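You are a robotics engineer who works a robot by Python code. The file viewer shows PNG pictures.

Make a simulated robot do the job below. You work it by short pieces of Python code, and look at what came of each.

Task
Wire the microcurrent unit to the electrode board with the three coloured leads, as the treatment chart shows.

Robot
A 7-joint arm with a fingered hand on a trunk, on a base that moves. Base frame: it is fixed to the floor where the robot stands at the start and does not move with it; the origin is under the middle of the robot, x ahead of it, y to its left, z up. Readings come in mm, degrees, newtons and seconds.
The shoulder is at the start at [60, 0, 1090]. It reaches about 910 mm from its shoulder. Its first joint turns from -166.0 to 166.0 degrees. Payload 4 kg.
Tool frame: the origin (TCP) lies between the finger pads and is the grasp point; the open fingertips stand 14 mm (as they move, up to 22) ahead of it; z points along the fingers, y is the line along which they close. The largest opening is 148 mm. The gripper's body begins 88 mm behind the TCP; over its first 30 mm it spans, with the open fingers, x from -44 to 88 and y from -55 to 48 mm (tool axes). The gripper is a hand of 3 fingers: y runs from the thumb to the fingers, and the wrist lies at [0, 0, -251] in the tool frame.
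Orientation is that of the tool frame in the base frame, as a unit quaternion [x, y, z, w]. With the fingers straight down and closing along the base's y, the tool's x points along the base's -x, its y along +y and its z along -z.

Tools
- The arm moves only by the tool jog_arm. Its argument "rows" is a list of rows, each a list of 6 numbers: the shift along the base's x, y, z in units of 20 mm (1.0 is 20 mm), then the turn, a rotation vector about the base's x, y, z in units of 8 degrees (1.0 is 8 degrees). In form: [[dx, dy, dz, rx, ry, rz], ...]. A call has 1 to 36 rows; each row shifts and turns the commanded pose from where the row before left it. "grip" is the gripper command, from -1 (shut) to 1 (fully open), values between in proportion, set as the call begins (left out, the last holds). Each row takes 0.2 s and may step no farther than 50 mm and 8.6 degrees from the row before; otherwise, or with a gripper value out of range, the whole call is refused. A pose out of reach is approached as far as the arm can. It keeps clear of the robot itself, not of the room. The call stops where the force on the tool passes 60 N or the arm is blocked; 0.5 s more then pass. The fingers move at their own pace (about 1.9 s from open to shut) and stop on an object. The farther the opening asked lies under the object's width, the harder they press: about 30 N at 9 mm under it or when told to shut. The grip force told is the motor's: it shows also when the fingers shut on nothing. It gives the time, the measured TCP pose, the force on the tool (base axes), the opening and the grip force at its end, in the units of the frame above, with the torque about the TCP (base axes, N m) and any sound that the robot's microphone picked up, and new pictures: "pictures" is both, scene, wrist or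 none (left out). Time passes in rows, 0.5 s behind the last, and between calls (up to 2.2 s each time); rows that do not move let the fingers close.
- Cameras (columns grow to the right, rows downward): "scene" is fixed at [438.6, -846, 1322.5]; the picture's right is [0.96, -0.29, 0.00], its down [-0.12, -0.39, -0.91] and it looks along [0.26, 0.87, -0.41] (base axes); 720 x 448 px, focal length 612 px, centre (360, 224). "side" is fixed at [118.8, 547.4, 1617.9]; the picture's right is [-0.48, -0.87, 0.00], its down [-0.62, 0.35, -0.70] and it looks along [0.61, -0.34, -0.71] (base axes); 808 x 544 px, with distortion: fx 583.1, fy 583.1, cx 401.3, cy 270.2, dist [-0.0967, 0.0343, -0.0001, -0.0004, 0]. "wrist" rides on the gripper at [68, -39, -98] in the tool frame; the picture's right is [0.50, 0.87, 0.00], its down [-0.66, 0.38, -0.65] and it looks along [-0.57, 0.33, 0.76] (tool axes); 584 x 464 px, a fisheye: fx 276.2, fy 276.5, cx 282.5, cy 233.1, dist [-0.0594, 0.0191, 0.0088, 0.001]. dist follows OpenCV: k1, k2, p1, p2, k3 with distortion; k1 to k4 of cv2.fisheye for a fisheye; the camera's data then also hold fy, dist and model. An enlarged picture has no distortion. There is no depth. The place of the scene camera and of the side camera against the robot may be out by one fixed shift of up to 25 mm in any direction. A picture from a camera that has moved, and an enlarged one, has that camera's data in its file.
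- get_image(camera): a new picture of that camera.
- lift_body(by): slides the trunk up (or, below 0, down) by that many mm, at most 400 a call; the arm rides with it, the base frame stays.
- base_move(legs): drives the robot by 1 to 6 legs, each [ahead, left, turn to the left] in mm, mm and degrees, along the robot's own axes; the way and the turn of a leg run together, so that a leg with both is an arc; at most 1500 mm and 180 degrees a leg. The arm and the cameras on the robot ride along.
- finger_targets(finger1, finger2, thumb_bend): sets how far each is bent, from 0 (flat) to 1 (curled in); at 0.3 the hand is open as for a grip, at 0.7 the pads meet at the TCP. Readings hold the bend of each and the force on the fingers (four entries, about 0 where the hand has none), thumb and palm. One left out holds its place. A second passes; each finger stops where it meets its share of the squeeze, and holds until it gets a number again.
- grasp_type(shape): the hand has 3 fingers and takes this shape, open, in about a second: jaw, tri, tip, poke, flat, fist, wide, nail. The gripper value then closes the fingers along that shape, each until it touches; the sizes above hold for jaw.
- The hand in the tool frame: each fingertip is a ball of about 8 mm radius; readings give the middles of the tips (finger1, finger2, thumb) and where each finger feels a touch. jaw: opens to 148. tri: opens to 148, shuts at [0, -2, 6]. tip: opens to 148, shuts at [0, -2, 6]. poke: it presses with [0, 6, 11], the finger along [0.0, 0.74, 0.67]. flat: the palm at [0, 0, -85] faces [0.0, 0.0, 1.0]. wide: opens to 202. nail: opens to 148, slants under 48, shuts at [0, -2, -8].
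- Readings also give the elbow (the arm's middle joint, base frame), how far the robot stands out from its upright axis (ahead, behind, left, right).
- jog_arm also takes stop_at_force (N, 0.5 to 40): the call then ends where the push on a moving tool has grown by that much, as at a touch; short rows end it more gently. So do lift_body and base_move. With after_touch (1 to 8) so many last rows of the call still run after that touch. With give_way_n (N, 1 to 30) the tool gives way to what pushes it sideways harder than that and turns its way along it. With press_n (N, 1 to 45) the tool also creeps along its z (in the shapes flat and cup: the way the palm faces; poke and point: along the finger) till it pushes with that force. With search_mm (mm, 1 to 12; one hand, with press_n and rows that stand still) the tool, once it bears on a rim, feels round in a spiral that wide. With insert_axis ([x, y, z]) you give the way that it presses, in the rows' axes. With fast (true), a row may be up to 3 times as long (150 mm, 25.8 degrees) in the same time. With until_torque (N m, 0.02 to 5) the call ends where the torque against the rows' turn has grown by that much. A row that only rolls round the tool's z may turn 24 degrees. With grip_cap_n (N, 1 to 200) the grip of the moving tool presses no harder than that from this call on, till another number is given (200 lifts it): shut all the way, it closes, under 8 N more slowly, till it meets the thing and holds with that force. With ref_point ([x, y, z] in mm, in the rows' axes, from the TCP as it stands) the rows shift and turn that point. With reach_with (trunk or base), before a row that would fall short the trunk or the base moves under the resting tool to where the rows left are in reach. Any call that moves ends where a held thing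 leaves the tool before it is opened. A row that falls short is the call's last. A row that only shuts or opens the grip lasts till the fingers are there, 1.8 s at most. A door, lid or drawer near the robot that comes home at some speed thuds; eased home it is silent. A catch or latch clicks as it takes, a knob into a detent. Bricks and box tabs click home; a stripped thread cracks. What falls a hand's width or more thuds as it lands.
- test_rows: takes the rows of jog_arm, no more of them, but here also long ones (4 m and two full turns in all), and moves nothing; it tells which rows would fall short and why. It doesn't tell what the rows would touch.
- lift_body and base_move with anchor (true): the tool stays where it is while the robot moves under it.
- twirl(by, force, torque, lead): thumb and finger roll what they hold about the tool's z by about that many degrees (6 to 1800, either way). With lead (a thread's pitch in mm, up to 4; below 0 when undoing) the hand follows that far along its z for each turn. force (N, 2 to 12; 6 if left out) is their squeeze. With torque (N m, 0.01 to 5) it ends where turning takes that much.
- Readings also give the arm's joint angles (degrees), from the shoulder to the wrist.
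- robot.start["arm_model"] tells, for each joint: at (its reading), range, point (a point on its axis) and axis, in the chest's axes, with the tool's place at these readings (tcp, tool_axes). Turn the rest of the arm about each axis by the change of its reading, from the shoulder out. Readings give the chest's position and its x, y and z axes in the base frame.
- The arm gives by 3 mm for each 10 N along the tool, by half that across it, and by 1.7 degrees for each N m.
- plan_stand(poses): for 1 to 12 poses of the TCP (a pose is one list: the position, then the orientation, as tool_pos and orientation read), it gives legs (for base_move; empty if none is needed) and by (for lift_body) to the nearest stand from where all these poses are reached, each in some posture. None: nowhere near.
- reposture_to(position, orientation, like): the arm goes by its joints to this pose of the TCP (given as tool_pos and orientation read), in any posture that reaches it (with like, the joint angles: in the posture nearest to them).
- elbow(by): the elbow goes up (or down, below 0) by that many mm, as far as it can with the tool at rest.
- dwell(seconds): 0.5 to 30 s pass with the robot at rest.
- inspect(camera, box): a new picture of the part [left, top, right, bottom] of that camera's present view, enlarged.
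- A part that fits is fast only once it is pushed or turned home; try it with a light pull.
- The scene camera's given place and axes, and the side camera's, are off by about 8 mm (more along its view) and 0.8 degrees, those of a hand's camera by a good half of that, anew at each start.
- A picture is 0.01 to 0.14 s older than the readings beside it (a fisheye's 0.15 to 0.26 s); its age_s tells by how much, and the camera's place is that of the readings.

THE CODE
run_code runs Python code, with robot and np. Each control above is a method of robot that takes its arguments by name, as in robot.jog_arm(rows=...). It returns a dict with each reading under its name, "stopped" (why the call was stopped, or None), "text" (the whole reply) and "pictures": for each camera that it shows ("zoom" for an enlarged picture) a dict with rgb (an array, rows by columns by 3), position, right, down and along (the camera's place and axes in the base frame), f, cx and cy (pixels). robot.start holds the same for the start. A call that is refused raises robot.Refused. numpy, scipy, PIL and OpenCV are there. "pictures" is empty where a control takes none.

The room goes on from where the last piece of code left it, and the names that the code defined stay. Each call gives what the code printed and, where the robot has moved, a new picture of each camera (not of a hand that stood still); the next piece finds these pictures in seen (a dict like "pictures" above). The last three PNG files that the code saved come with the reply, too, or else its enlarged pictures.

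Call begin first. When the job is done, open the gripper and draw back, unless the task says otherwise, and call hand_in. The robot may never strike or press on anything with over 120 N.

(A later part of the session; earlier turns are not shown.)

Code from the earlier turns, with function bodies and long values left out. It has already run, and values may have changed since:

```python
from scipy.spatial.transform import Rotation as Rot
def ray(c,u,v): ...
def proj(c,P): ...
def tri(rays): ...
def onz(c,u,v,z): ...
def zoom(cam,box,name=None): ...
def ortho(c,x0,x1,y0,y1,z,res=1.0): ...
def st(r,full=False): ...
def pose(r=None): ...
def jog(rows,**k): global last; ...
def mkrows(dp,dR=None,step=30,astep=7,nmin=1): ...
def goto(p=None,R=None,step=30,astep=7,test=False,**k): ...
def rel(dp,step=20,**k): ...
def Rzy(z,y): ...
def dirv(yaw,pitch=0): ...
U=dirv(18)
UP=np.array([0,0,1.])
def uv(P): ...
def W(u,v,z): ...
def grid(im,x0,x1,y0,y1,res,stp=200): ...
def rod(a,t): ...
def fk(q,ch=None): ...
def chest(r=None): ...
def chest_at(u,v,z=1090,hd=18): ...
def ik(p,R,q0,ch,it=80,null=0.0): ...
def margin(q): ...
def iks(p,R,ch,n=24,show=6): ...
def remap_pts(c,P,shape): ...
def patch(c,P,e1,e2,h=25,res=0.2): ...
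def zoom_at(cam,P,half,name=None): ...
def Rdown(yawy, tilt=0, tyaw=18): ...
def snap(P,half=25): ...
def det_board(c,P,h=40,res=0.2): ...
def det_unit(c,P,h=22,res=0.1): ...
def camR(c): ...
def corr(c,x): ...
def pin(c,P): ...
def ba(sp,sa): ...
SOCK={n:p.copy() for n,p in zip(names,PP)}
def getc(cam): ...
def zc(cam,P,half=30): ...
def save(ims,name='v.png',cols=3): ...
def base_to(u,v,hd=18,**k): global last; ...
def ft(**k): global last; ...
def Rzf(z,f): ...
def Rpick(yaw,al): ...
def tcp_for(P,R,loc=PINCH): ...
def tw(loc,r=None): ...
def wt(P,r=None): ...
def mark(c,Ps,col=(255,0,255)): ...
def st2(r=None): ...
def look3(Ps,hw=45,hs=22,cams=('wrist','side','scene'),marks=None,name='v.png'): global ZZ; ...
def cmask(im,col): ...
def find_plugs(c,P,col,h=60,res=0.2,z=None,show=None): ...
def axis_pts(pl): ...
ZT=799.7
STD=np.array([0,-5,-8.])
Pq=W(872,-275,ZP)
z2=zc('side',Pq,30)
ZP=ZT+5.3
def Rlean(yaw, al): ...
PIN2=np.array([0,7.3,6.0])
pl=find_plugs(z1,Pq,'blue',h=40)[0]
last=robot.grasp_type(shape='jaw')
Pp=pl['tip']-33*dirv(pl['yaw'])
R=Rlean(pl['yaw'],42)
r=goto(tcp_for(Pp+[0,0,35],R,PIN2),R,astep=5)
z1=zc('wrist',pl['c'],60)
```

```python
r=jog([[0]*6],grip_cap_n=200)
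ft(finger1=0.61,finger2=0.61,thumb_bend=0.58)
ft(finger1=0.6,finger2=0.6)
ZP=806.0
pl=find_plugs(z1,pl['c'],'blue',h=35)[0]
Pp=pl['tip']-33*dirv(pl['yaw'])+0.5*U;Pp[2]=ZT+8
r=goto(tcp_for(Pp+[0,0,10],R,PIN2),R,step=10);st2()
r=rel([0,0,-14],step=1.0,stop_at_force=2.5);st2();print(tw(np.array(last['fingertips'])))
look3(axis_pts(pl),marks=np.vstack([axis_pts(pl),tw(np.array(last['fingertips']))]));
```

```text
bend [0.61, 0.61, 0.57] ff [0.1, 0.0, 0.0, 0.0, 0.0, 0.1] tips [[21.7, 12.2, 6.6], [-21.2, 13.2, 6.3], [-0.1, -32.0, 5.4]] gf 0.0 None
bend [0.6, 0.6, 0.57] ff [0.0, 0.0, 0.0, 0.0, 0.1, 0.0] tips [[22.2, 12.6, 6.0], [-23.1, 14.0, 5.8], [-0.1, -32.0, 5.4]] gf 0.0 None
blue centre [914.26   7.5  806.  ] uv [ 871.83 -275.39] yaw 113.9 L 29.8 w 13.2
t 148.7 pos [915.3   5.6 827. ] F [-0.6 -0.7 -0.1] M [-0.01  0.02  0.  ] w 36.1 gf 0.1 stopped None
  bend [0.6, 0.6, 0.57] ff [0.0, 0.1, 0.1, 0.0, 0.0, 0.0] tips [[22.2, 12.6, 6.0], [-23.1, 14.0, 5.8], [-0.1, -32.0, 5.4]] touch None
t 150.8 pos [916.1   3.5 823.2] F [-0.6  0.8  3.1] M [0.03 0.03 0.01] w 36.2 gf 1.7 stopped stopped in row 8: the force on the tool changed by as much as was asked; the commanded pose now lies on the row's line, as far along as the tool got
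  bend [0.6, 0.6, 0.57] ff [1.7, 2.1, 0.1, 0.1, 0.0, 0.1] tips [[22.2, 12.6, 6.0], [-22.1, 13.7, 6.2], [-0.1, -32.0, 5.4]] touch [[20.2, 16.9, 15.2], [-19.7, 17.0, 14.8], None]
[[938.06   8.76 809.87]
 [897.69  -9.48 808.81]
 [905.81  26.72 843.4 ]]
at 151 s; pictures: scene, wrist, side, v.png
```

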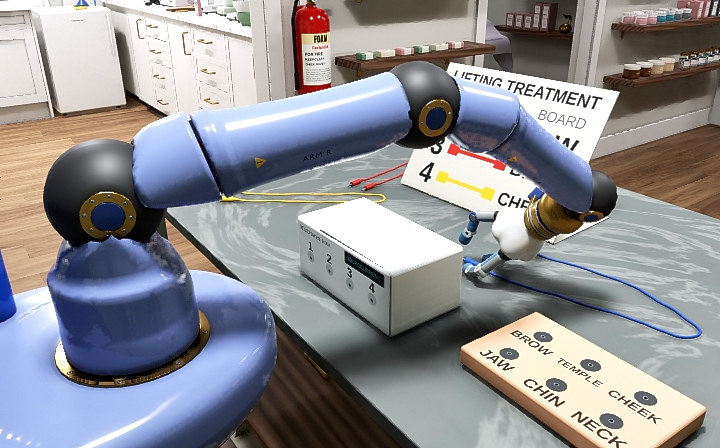

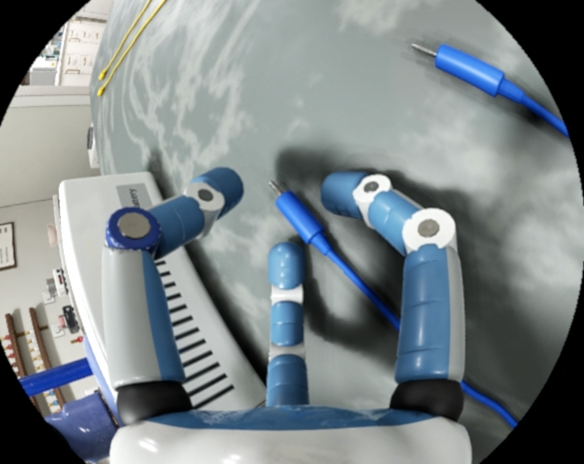

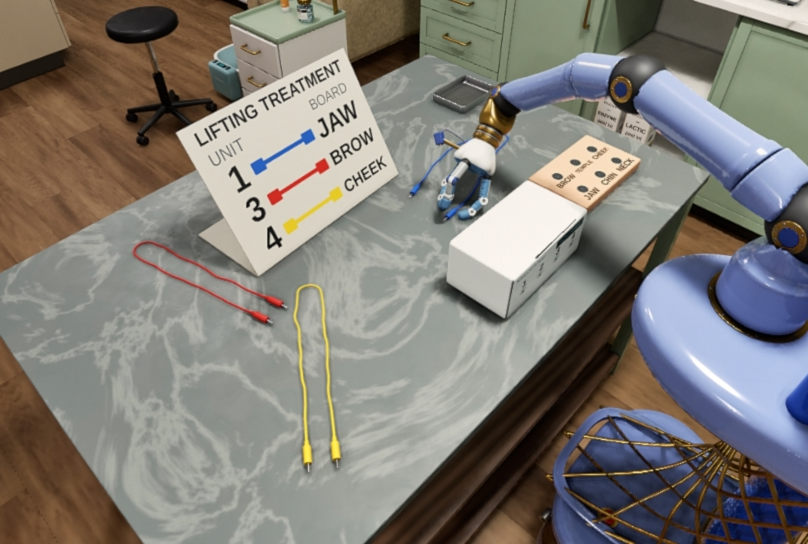

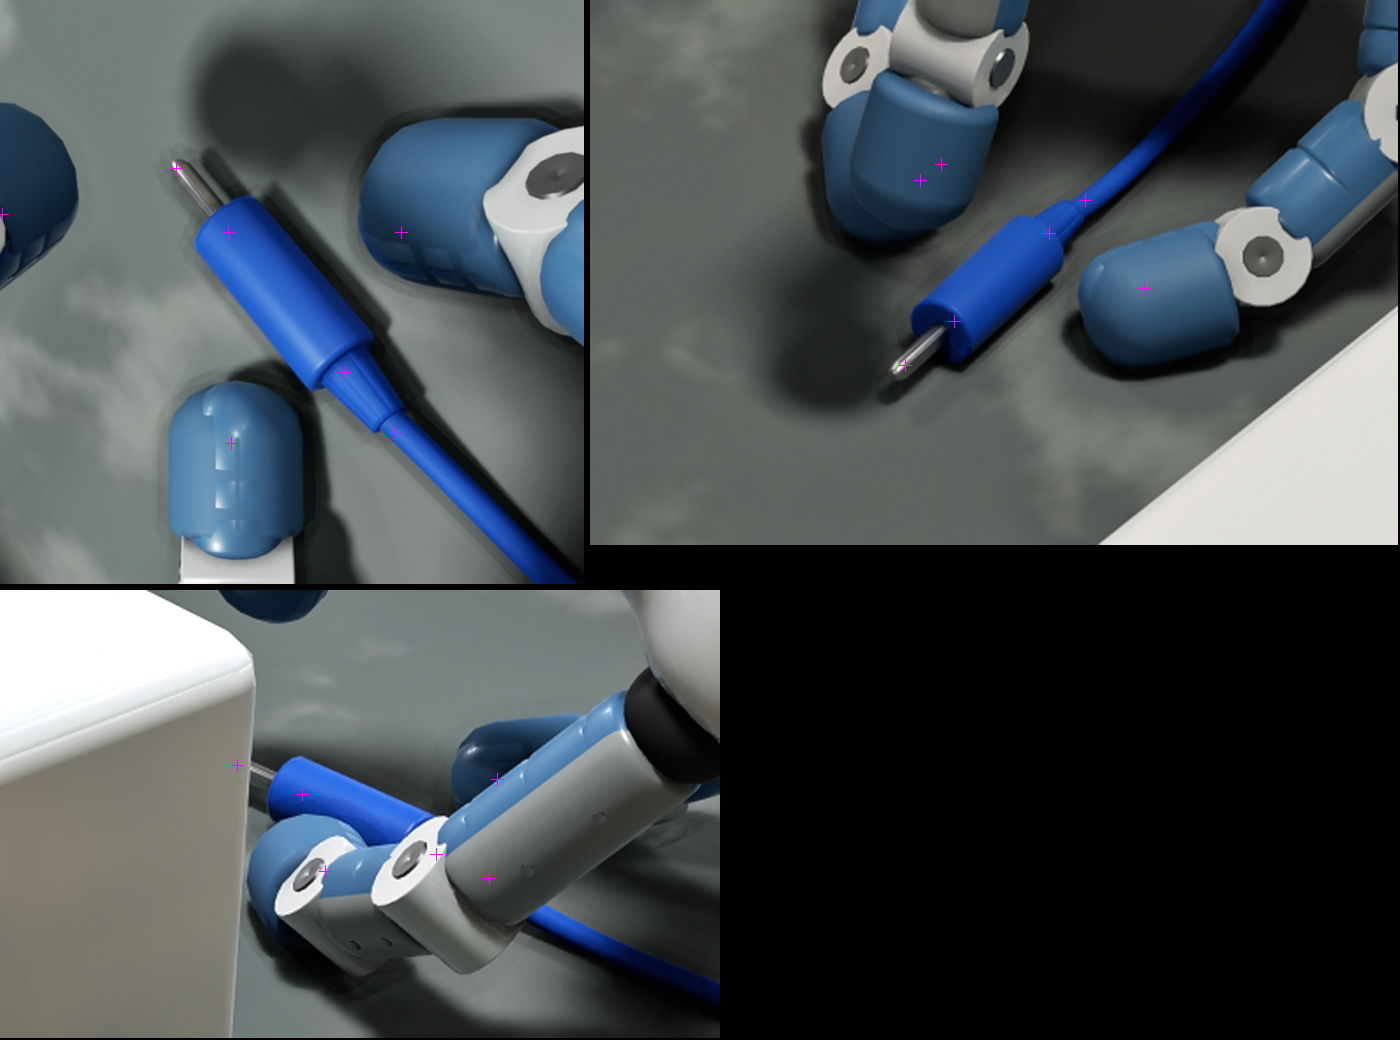

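```python
r=rel([0,0,0.7])
ft(finger1=0.65,finger2=0.65)
r=rel([0,0,-8],step=0.7,stop_at_force=2.5);st2();print(tw(np.array(last['fingertips'])))
ft(finger1=0.665,finger2=0.665);st2()
r=rel([0,0,-3],step=0.5,stop_at_force=2);st2()
ft(finger1=0.678,finger2=0.678);st2()
look3(axis_pts(pl));
```

```text
bend [0.65, 0.66, 0.57] ff [0.0, 0.0, 0.0, 0.1, 0.1, 0.1] tips [[14.3, 7.8, 7.5], [-13.4, 7.0, 5.8], [-0.1, -32.0, 5.4]] gf 0.1 None
t 154.8 pos [916.7   5.1 817.8] F [-0.3 -0.5  1.3] M [ 0.   -0.03 -0.03] w 25.7 gf 0.8 stopped stopped in row 11: the force on the tool changed by as much as was asked; the commanded pose now lies on the row's line, as far along as the tool got
  bend [0.66, 0.67, 0.57] ff [0.9, 0.7, 0.0, 0.0, 0.1, 0.0] tips [[14.1, 5.4, 6.1], [-13.2, 5.7, 5.2], [-0.1, -32.0, 5.4]] touch [[13.5, 12.0, 11.2], [-10.3, 10.0, 9.7], None]
[[929.25  11.6  809.72]
 [904.59  -0.13 810.07]
 [906.42  28.32 838.01]]
bend [0.66, 0.66, 0.57] ff [2.2, 2.9, 0.1, 0.0, 0.0, 0.0] tips [[13.2, 8.3, 5.3], [-14.5, 8.7, 5.6], [-0.1, -32.0, 5.4]] gf 2.6 None
t 155.6 pos [916.8   6.6 819.2] F [-0.4  2.3  4.5] M [-0.01  0.01  0.01] w 28.4 gf 2.6 stopped None
  bend [0.66, 0.66, 0.57] ff [2.2, 2.9, 0.1, 0.0, 0.0, 0.0] tips [[13.2, 8.3, 5.3], [-14.5, 8.7, 5.6], [-0.1, -32.0, 5.4]] touch [[14.2, 15.6, 9.7], [-16.1, 14.7, 10.3], None]
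t 157.1 pos [916.8   4.6 817.9] F [ 0.  -1.1  0.1] M [-0.06 -0.01 -0.01] w 25.5 gf 0.8 stopped stopped in row 5: the force on the tool changed by as much as was asked; the commanded pose now lies on the row's line, as far along as the tool got
  bend [0.65, 0.66, 0.57] ff [0.3, 0.6, 0.0, 0.0, 0.1, 0.1] tips [[14.7, 5.6, 8.7], [-13.3, 6.1, 7.8], [-0.1, -32.0, 5.4]] touch [[11.6, 8.4, 17.1], [-10.0, 10.3, 15.8], None]
bend [0.67, 0.66, 0.57] ff [2.7, 3.2, 0.0, 0.1, 0.0, 0.0] tips [[11.2, 5.8, 5.9], [-12.6, 5.1, 8.1], [-0.1, -32.0, 5.4]] gf 2.8 None
t 158.2 pos [916.5   3.1 818.4] F [0.1 0.3 0. ] M [-0.01  0.    0.01] w 24.9 gf 2.8 stopped None
  bend [0.67, 0.66, 0.57] ff [2.7, 3.2, 0.0, 0.1, 0.0, 0.0] tips [[11.2, 5.8, 5.9], [-12.6, 5.1, 8.1], [-0.1, -32.0, 5.4]] touch [[5.5, 7.8, 8.4], [-7.3, 7.7, 9.9], None]
at 158 s; pictures: scene, wrist, side, v.png
```

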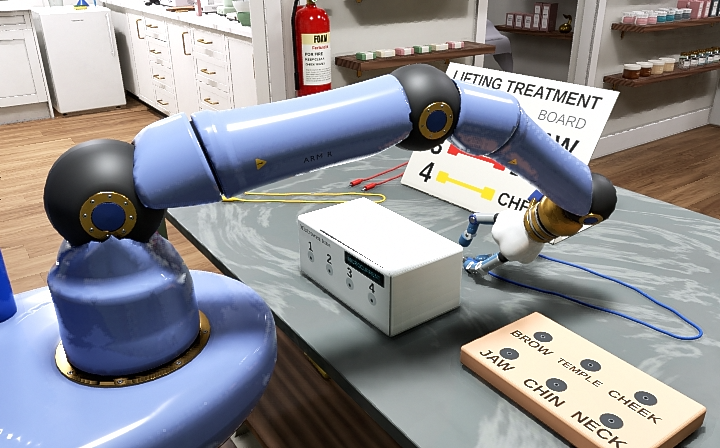

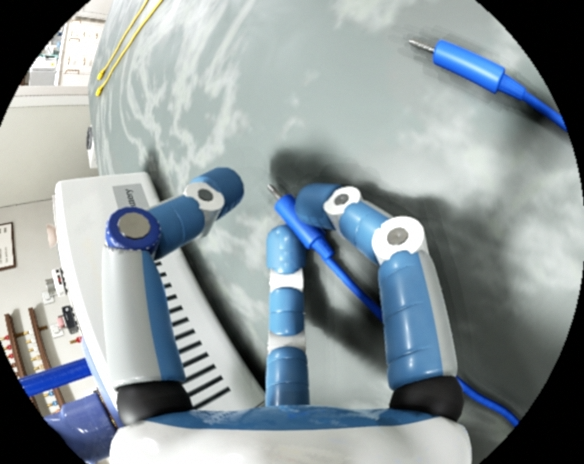

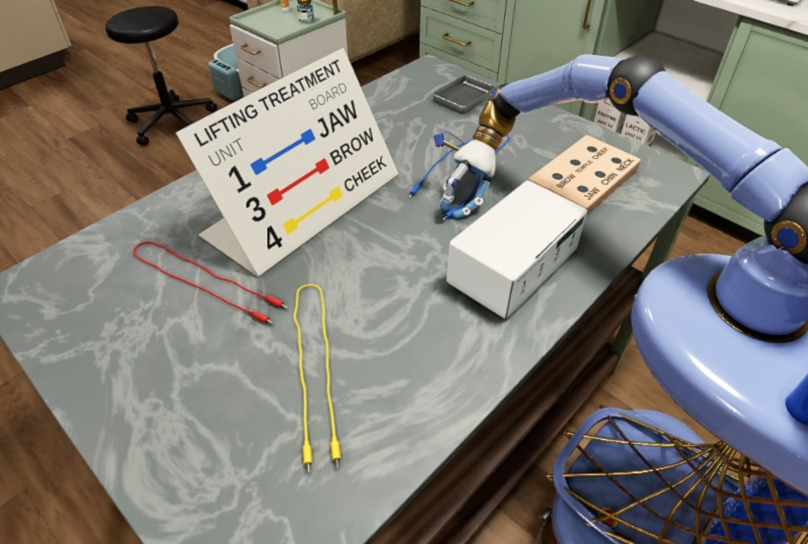

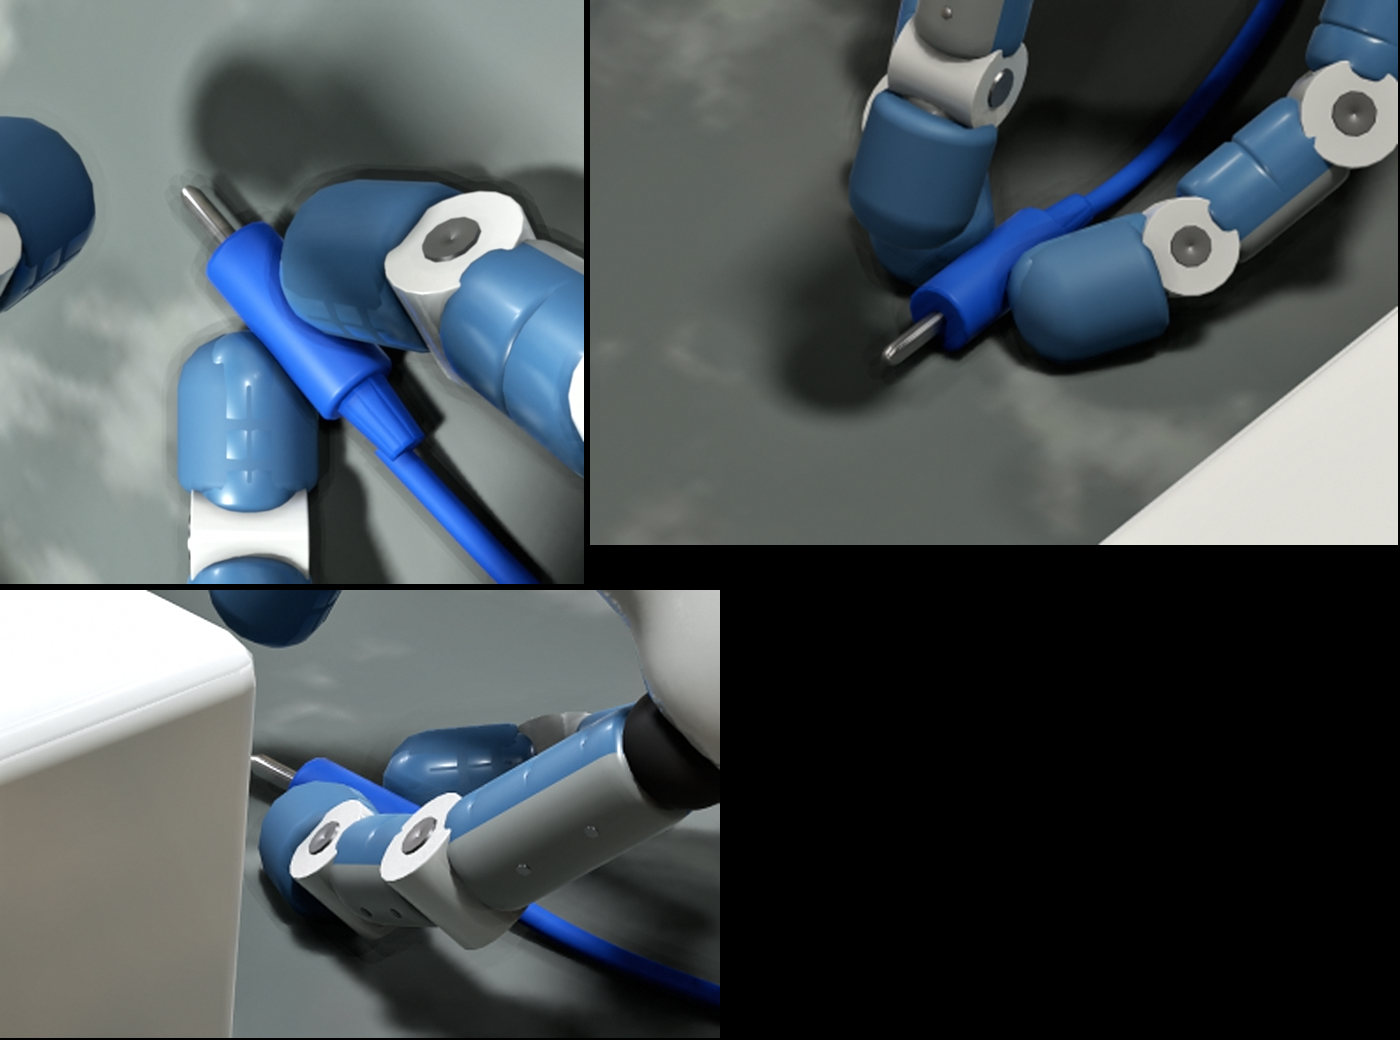

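```python
r=rel([0,0,12],step=3);st2()
a=zc('wrist',tw([0,8,10]),50)
last=robot.dwell(seconds=5);st2()
b=zc('wrist',tw([0,8,10]),50)
last=robot.dwell(seconds=10);st2()
c=zc('wrist',tw([0,8,10]),50)
save([a,b,c])
```

```text
t 159.4 pos [916.8   4.7 829.2] F [ 0.1  0.  -0.3] M [ 0.01 -0.02 -0.01] w 25.0 gf 2.8 stopped None
  bend [0.67, 0.66, 0.57] ff [2.4, 2.6, 0.0, 0.0, 0.0, 0.0] tips [[11.2, 5.8, 5.9], [-12.6, 5.1, 8.1], [-0.1, -32.0, 5.4]] touch [[4.4, 7.4, 7.5], [-6.5, 6.8, 9.3], None]
t 164.4 pos [916.7   4.7 829. ] F [-0.8  0.2 -1.2] M [-0.01 -0.02 -0.04] w 25.0 gf 2.6 stopped None
  bend [0.67, 0.66, 0.57] ff [2.4, 2.6, 0.0, 0.0, 0.0, 0.1] tips [[11.2, 5.8, 5.9], [-12.6, 5.1, 8.1], [-0.1, -32.0, 5.4]] touch [[4.8, 8.1, 7.6], [-6.5, 6.9, 9.8], None]
t 174.4 pos [916.7   4.7 829. ] F [ 0.9  0.2 -0.4] M [ 0.   -0.01 -0.01] w 25.0 gf 2.6 stopped None
  bend [0.67, 0.66, 0.57] ff [2.4, 2.6, 0.1, 0.1, 0.0, 0.0] tips [[11.2, 5.8, 5.9], [-12.6, 5.1, 8.1], [-0.1, -32.0, 5.4]] touch [[5.2, 8.4, 8.1], [-6.1, 7.3, 8.8], None]
at 174 s; pictures: scene, wrist, side, v.png
```

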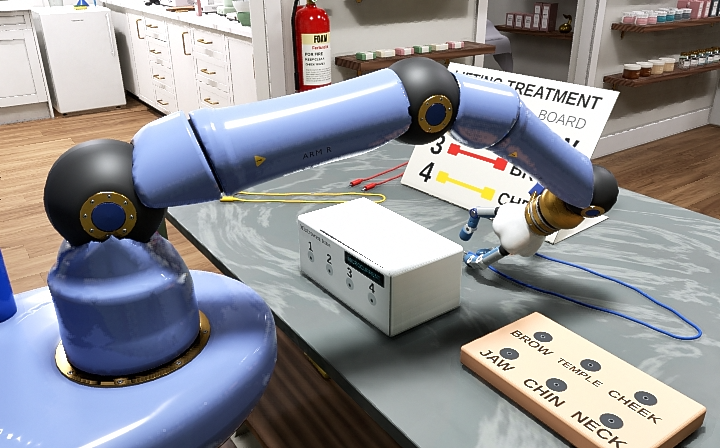

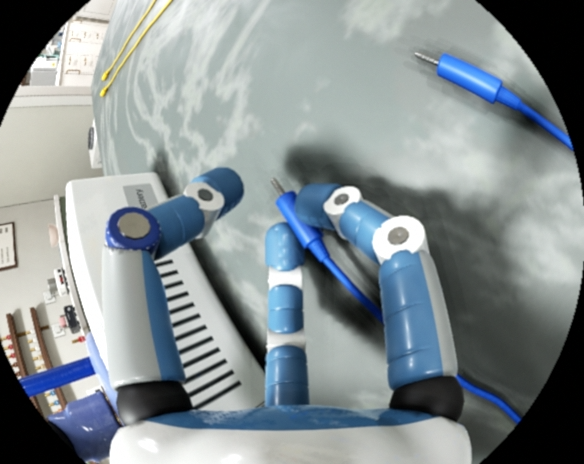

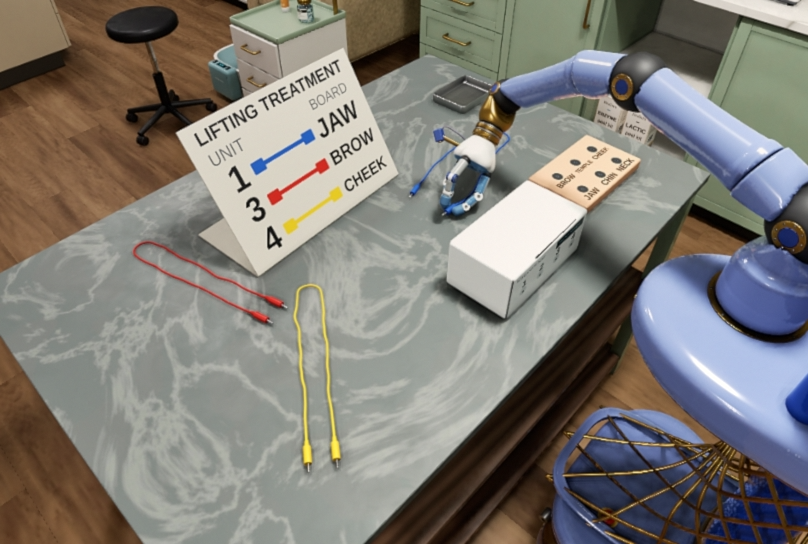

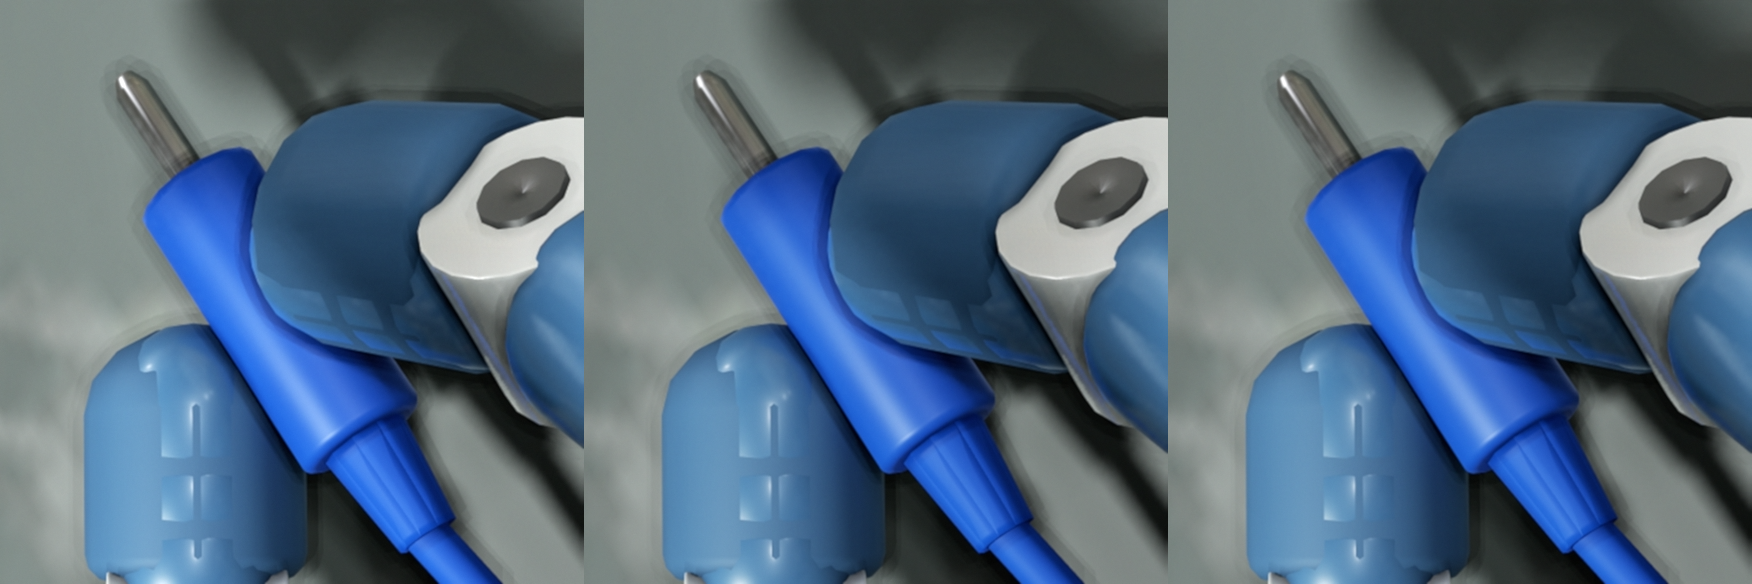

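```python
r=rel([0,0,40],step=8);st2();robot.dwell(seconds=0.5)
look3(tw(np.array([[0,-15,35],[0,25,-10]])),hw=30,hs=12);
```

```text
t 175.8 pos [917.    4.1 872.1] F [ 0.3 -0.4  0.1] M [0.02 0.   0.01] w 25.0 gf 2.2 stopped None
  bend [0.67, 0.66, 0.57] ff [2.4, 2.6, 0.0, 0.0, 0.0, 0.0] tips [[11.2, 5.8, 5.9], [-12.6, 5.1, 8.1], [-0.1, -32.0, 5.4]] touch [[4.9, 6.5, 8.4], [-6.2, 7.4, 9.4], None]
at 176 s; pictures: scene, wrist, side, v.png
```

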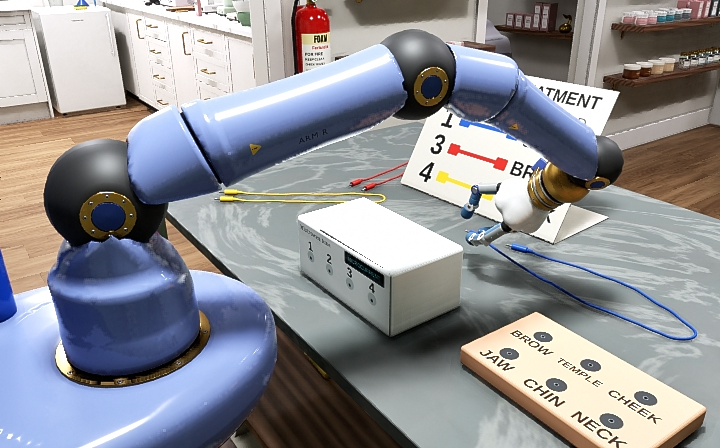

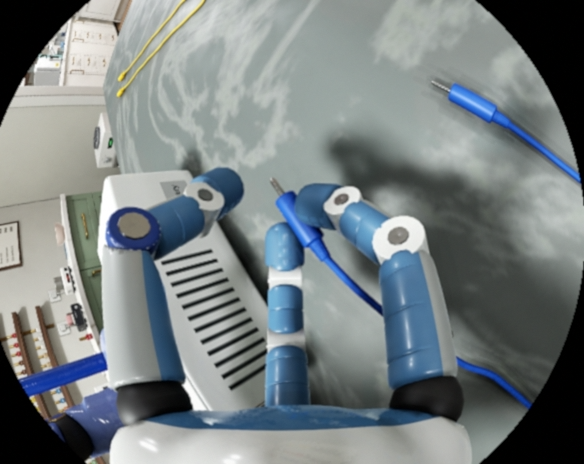

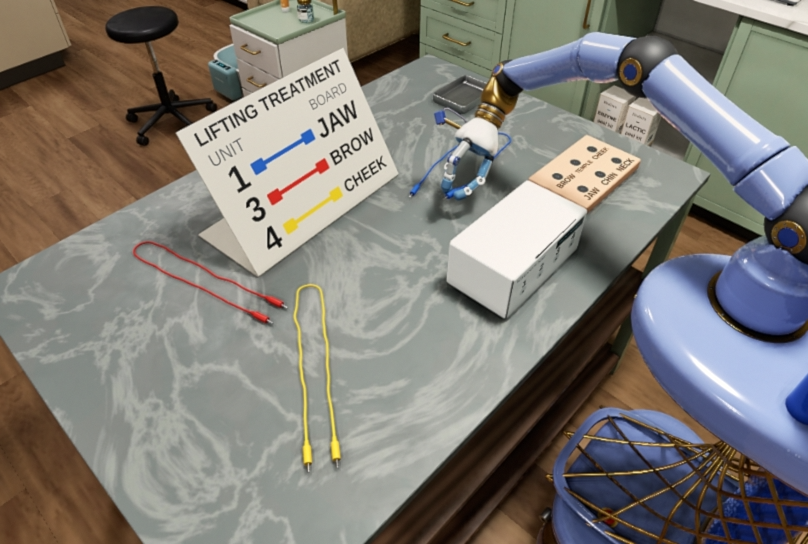

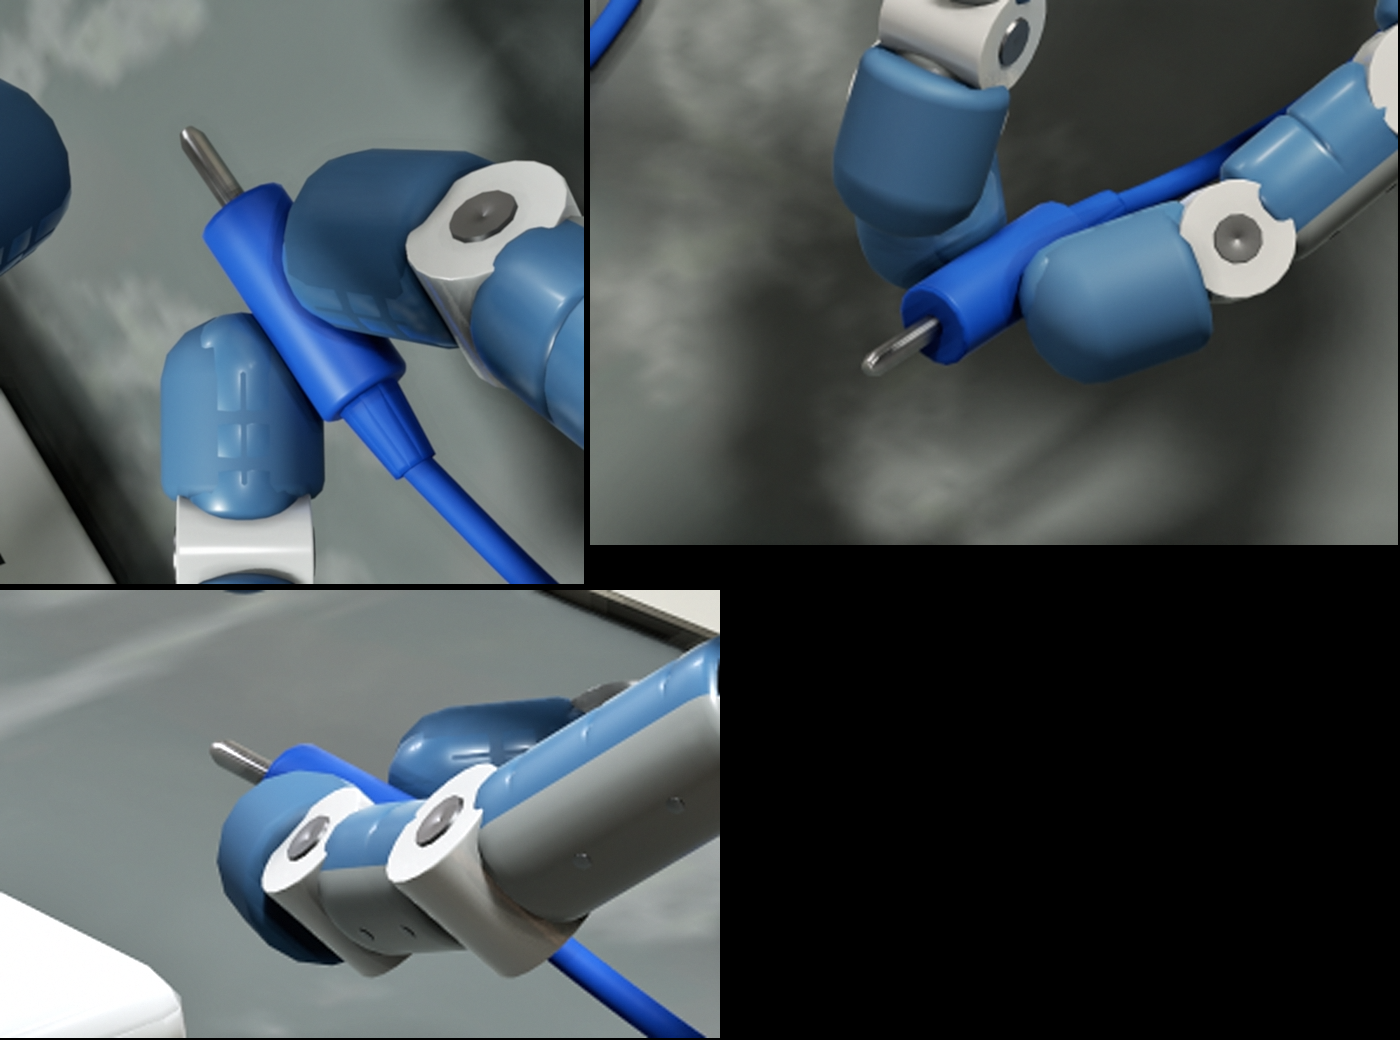

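```python
OFF=[(0,0),(590,0),(0,590)]
def tri3(px):
    return tri([ray(z,p[0]-o[0],p[1]-o[1]) for z,p,o in zip(ZZ,px,OFF) if p is not None])
t,e=tri3([(187,128),(868,370),(211,745)]);b,e2=tri3([(416,465),(1113,203),None]);print(e,e2,np.linalg.norm(t-b))
TIP=wt(t);AX=(TIP-wt(b));AX/=np.linalg.norm(AX);print(TIP,wt(b),AX,'alpha',np.degrees(np.arccos(AX[2])))
for f in np.array(last['fingertips']):
    d=f-TIP;print('along',d@AX,'perp',d-(d@AX)*AX,np.linalg.norm(d-(d@AX)*AX))
def Rins(axw,side_w,AX,side_t=(0,1,0)):
    def fr(a,s):
        a=np.array(a,float);a/=np.linalg.norm(a);s=np.array(s,float);s=s-a*(s@a);s/=np.linalg.norm(s);return np.stack([a,s,np.cross(a,s)],1)
    return Rot.from_matrix(fr(axw,side_w)@fr(AX,side_t).T)
R=Rins(-UP,dirv(18),AX)
goto(tcp_for(SOCK['jaw']+[0,0,60],R,TIP),R,test=True);
iks(tcp_for(SOCK['jaw'],R,TIP),R,chest(),n=8);
```

```text
[1.65 0.82 1.28] [0.87 0.87] 52.82885738737919
[  3.73 -11.44  32.58] [-1.42 24.4  -5.89] [ 0.1  -0.68  0.73] alpha 43.26595106463385
along -30.39552026662938 perp [10.44 -3.38 -4.55] 11.874945357185442
along -30.638273635414397 perp [-13.34  -4.25  -2.17] 14.168204681484989
along -6.216659088226624 perp [ -3.22 -24.78 -22.65] 33.7281712103501
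every row is in reach
fingertips at the last pose, as now bent (base frame): [[813.0, -262.0, 921.0], [819.0, -284.0, 921.0], [789.0, -281.0, 897.0]]
   [ -31.   68.  -70.  144.  137.   75. -125.] margin 3.0 elbow uv [ 576. -200. 1206.]
   [ 29.  30.  -4. 144. -25. -38.  -2.] margin 3.0 elbow uv [ 462. -432. 1364.]
at 176 s; pictures: scene, wrist, side
```

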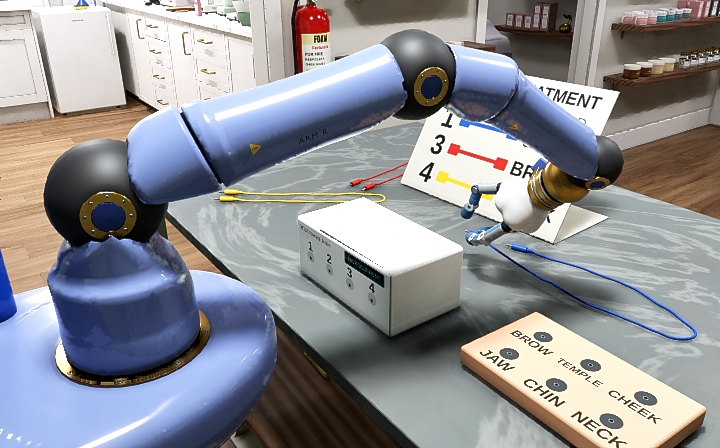

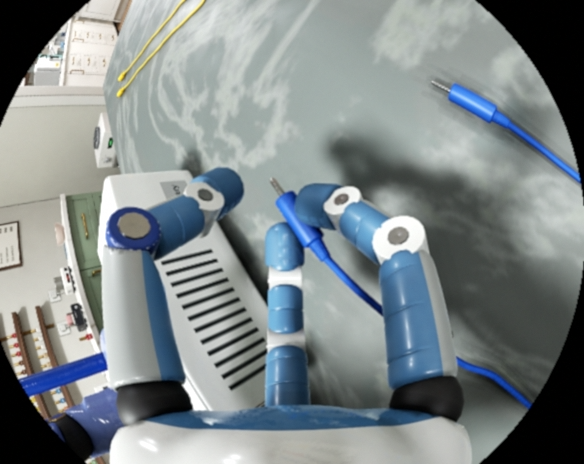

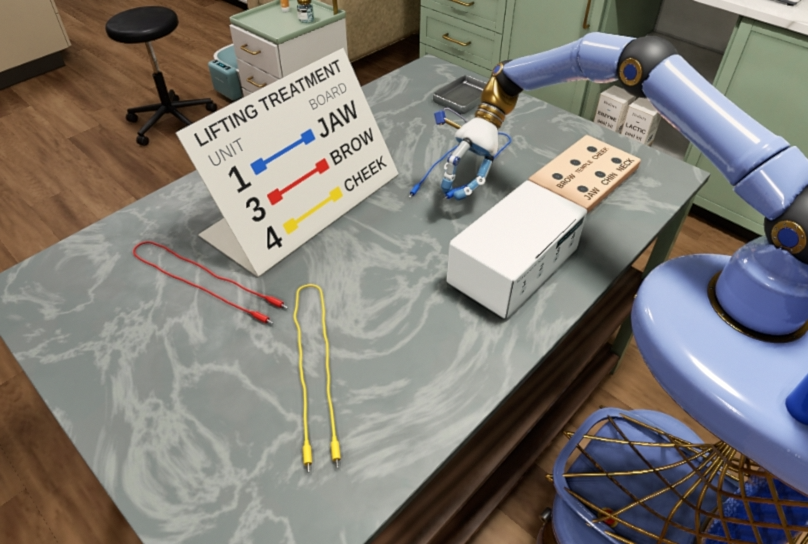

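```python
ft(thumb_bend=0.66);ft(thumb_bend=0.685)
r=rel([0,0,80],step=12);st2()
assert not r['stopped']
base_to(135,-490);st2()
assert not last['stopped']
r=goto(tcp_for(SOCK['jaw']+[0,0,70],R,TIP),R,step=10,astep=4);st2();print(last['joint angles'])
robot.dwell(seconds=0.5)
look3(tw(np.array([TIP,TIP-53*AX])),hw=30,hs=12,marks=tw(np.array([TIP,TIP-53*AX])));
```

```text
bend [0.67, 0.67, 0.67] ff [0.1, 0.0, 0.0, 0.0, 0.0, 0.0] tips [[12.3, 7.1, 5.4], [-12.0, 6.7, 5.9], [0.8, -14.9, 6.2]] gf 0.1 None
bend [0.67, 0.67, 0.68] ff [0.0, 0.0, 0.1, 0.1, 0.0, 0.0] tips [[12.3, 7.1, 5.4], [-12.0, 6.7, 5.9], [-0.2, -12.1, 5.8]] gf 0.1 None
t 180.1 pos [915.    3.3 951.8] F [-0.5  0.1 -0.3] M [-0.02  0.03 -0.03] w 7.1 gf 0.1 stopped None
  bend [0.67, 0.67, 0.68] ff [0.0, 0.0, 0.1, 0.1, 0.0, 0.0] tips [[12.3, 7.1, 5.4], [-12.0, 6.7, 5.9], [-0.2, -12.1, 5.8]] touch None
base [ 136.77 -491.63 1090.6 ] [281.7, -430.0, 18.5] None
t 182.2 pos [ 874.9 -174.1  950.9] F [0.8 0.1 0.9] M [0.04 0.   0.  ] w 7.1 gf 0.1 stopped None
  bend [0.67, 0.67, 0.68] ff [0.0, 0.1, 0.0, 0.0, 0.1, 0.0] tips [[12.3, 7.1, 5.4], [-12.0, 6.7, 5.9], [-0.2, -12.1, 5.8]] touch None
t 188.6 pos [ 808.4 -272.6  934.8] F [-0.6  0.5  1.1] M [0.01 0.01 0.  ] w 7.2 gf 0.1 stopped None
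  bend [0.67, 0.67, 0.68] ff [0.0, 0.0, 0.1, 0.0, 0.1, 0.0] tips [[12.3, 7.1, 5.4], [-12.0, 6.7, 5.9], [-0.2, -12.1, 5.8]] touch None
[-35.5, 24.5, -37.0, 134.3, -7.9, -16.3, 18.5]
at 189 s; pictures: scene, wrist, side, v.png
```

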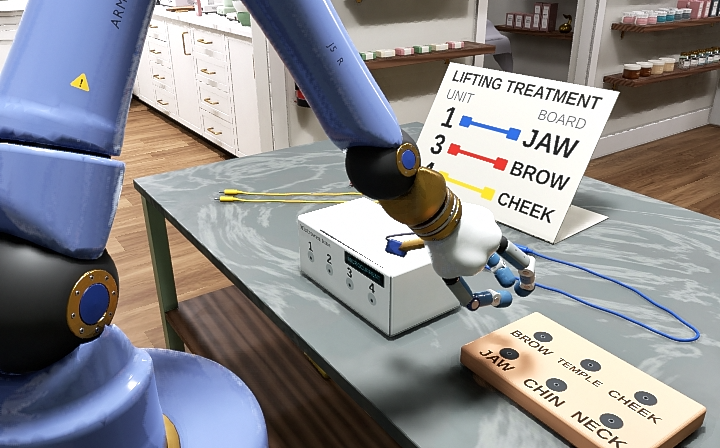

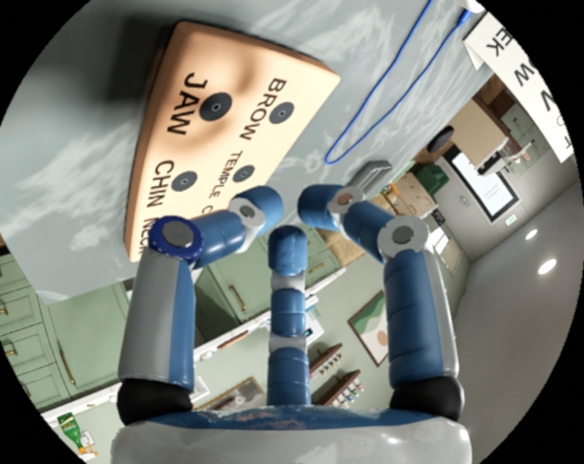

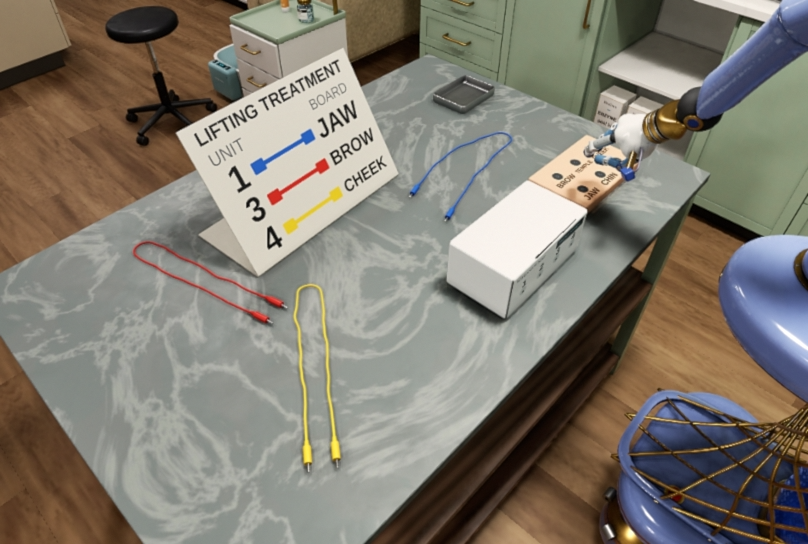

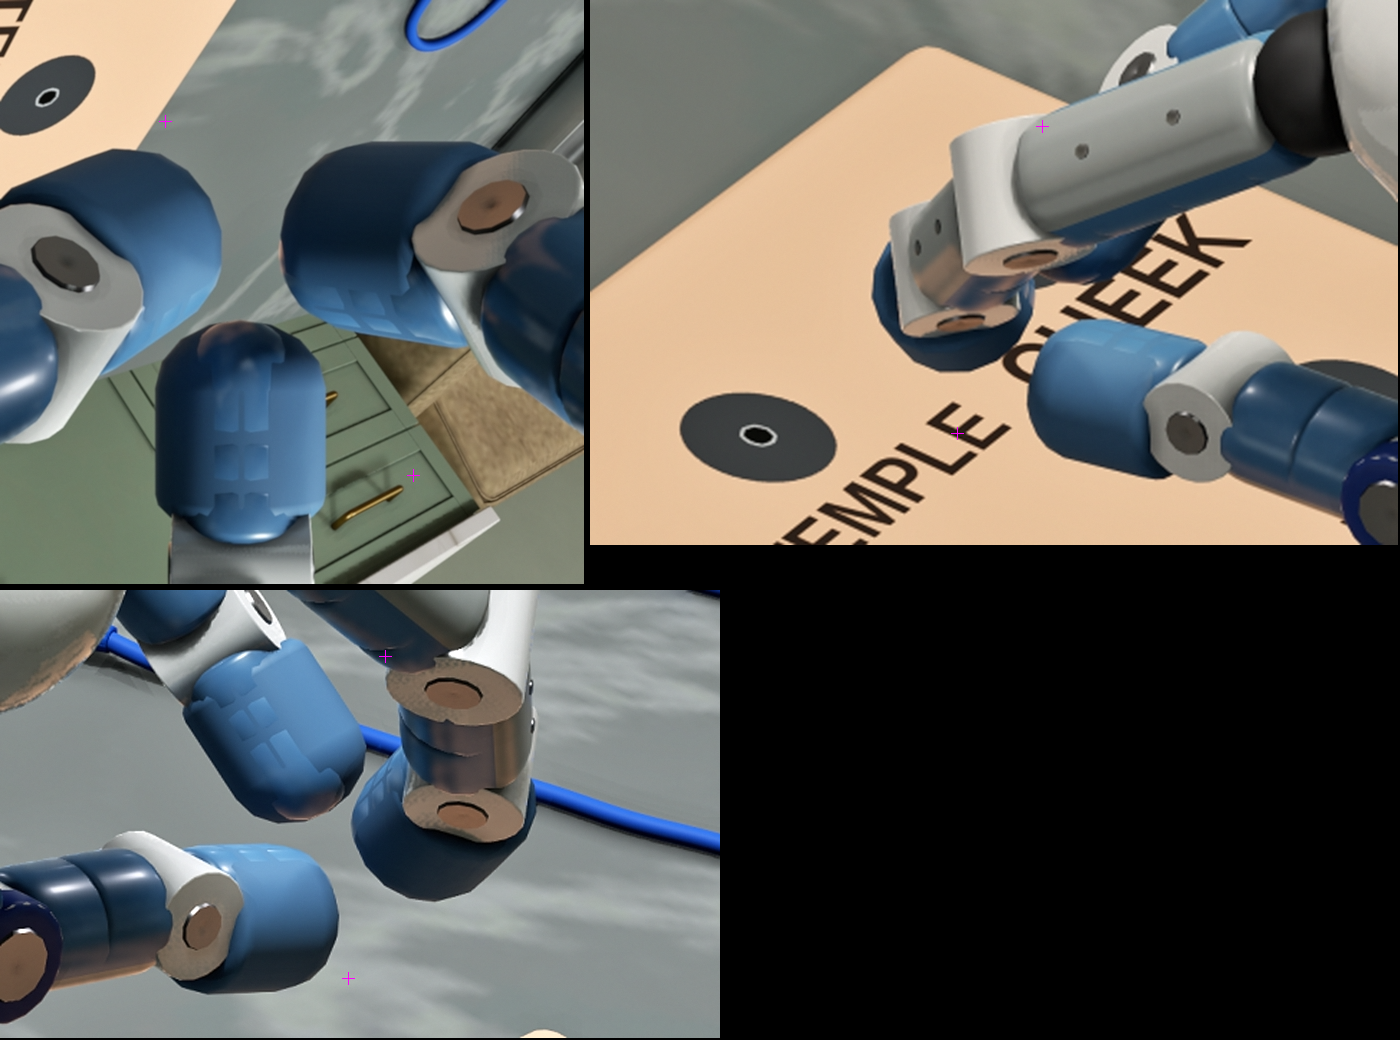

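```python
def holding(r=None,n=2):
    r=r or last;ff=r['finger forces'];return sum(f>0.5 for f in (ff[0],ff[1],ff[4]))>=n
def chk(r=None):
    r=r or last
    assert holding(r),'not holding'
def locate(P,col,h=45,half=60):
    robot.dwell(seconds=0.5)
    global zl
    zl=zc('wrist',np.array([P[0],P[1],ZP]),half);q=find_plugs(zl,P,col,h=h)
    q=[p for p in q if 25<p['L']<36];q.sort(key=lambda p:np.linalg.norm(p['c'][:2]-np.array(P)[:2]));return q[0]
def nail_open():
    global last
    last=robot.grasp_type(shape='nail');jog([[0]*6]*2,grip=-0.5,grip_cap_n=200)
def pick_std(pl,col,dx=1.0,cap=5,tilt=None):
    R=Rdown(pl['yaw']-90)
    r=goto(tcp_for(pl['c']+[0,0,35],R,[dx,-5.5,-6]),R,step=20);assert not r['stopped'],r['stopped']
    pl=locate(pl['c'],col,h=35);R=Rdown(pl['yaw']-90)
    r=goto(tcp_for(pl['c']+[0,0,6],R,[dx,-5.5,-6]),R,step=10);assert not r['stopped'],r['stopped']
    r=rel([0,0,-13],step=1.0,stop_at_force=2.5);st(r)
    r=jog([[0]*6]*6,grip=-1,grip_cap_n=cap,press_n=3)
    r=rel([0,0,16],step=8);st2();chk();return pl
r=goto(W(720,-480,1020),Rdown(23),step=25);st(r,True)
nail_open()
base_to(225,-340)
r=goto(W(860,-290,900),Rdown(23),step=25);st(r,True)
pl=locate(W(873,-275,ZP),'blue')
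pl=pick_std(pl,'blue')
```

```text
t 191.1 pos [ 833.4 -232.9 1019.1] F [-0.5 -0.3  0.5] M [ 0.04  0.01 -0.01] w 7.2 gf 0.2 stopped None
  bend [0.67, 0.67, 0.68] ff [0.0, 0.1, 0.0, 0.0, 0.0, 0.1] tips [[12.3, 7.1, 5.4], [-12.0, 6.7, 5.9], [-0.2, -12.1, 5.8]] q [2.1, 32.6, 4.7, 78.9, -2.7, 68.6, -2.1]
base [ 221.85 -343.05 1091.  ] [317.4, -259.3, 18.7] None
t 198.2 pos [909.3  -9.2 901.8] F [ 0.6  0.2 -0.2] M [0.   0.02 0.03] w 36.1 gf 0.1 stopped None
  bend [0.65, 0.64, 0.53] ff [0.0, 0.0, 0.1, 0.0, 0.0, 0.0] tips [[23.0, 13.0, -7.4], [-23.1, 12.8, -7.2], [0.1, -26.5, -8.4]] q [-2.4, 50.5, 4.0, 68.4, -3.7, 61.5, 2.3]
blue centre [916.41   9.89 806.  ] uv [ 874.62 -273.78] yaw 127.6 L 29.4 w 12.2
blue centre [916.35  10.6  806.  ] uv [ 874.77 -273.08] yaw 127.8 L 30.2 w 12.3
t 204.1 pos [920.5  11.1 799.9] F [-0.5  0.1  0.8] M [0.04 0.02 0.03] w 36.2 gf 0.0 stopped stopped in row 11: the force on the tool changed by as much as was asked; the commanded pose now lies on the row's line, as far along as the tool got
t 206.9 pos [921.3  10.4 812.8] F [ 0.1 -0.4 -0.4] M [-0.01 -0.02  0.01] w 15.6 gf 5.1 stopped None
  bend [0.73, 0.72, 0.58] ff [1.5, 2.8, 0.0, 0.1, 3.9, 0.1] tips [[11.0, 7.2, -8.5], [-11.2, 6.2, -9.3], [-0.1, -16.1, -8.3]] touch [[11.7, 0.3, -8.1], [-9.5, -0.2, -8.7], [0.3, -10.9, -8.5]]
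at 207 s; pictures: scene, wrist, side, 264_zoom.png, 268_zoom.png
```

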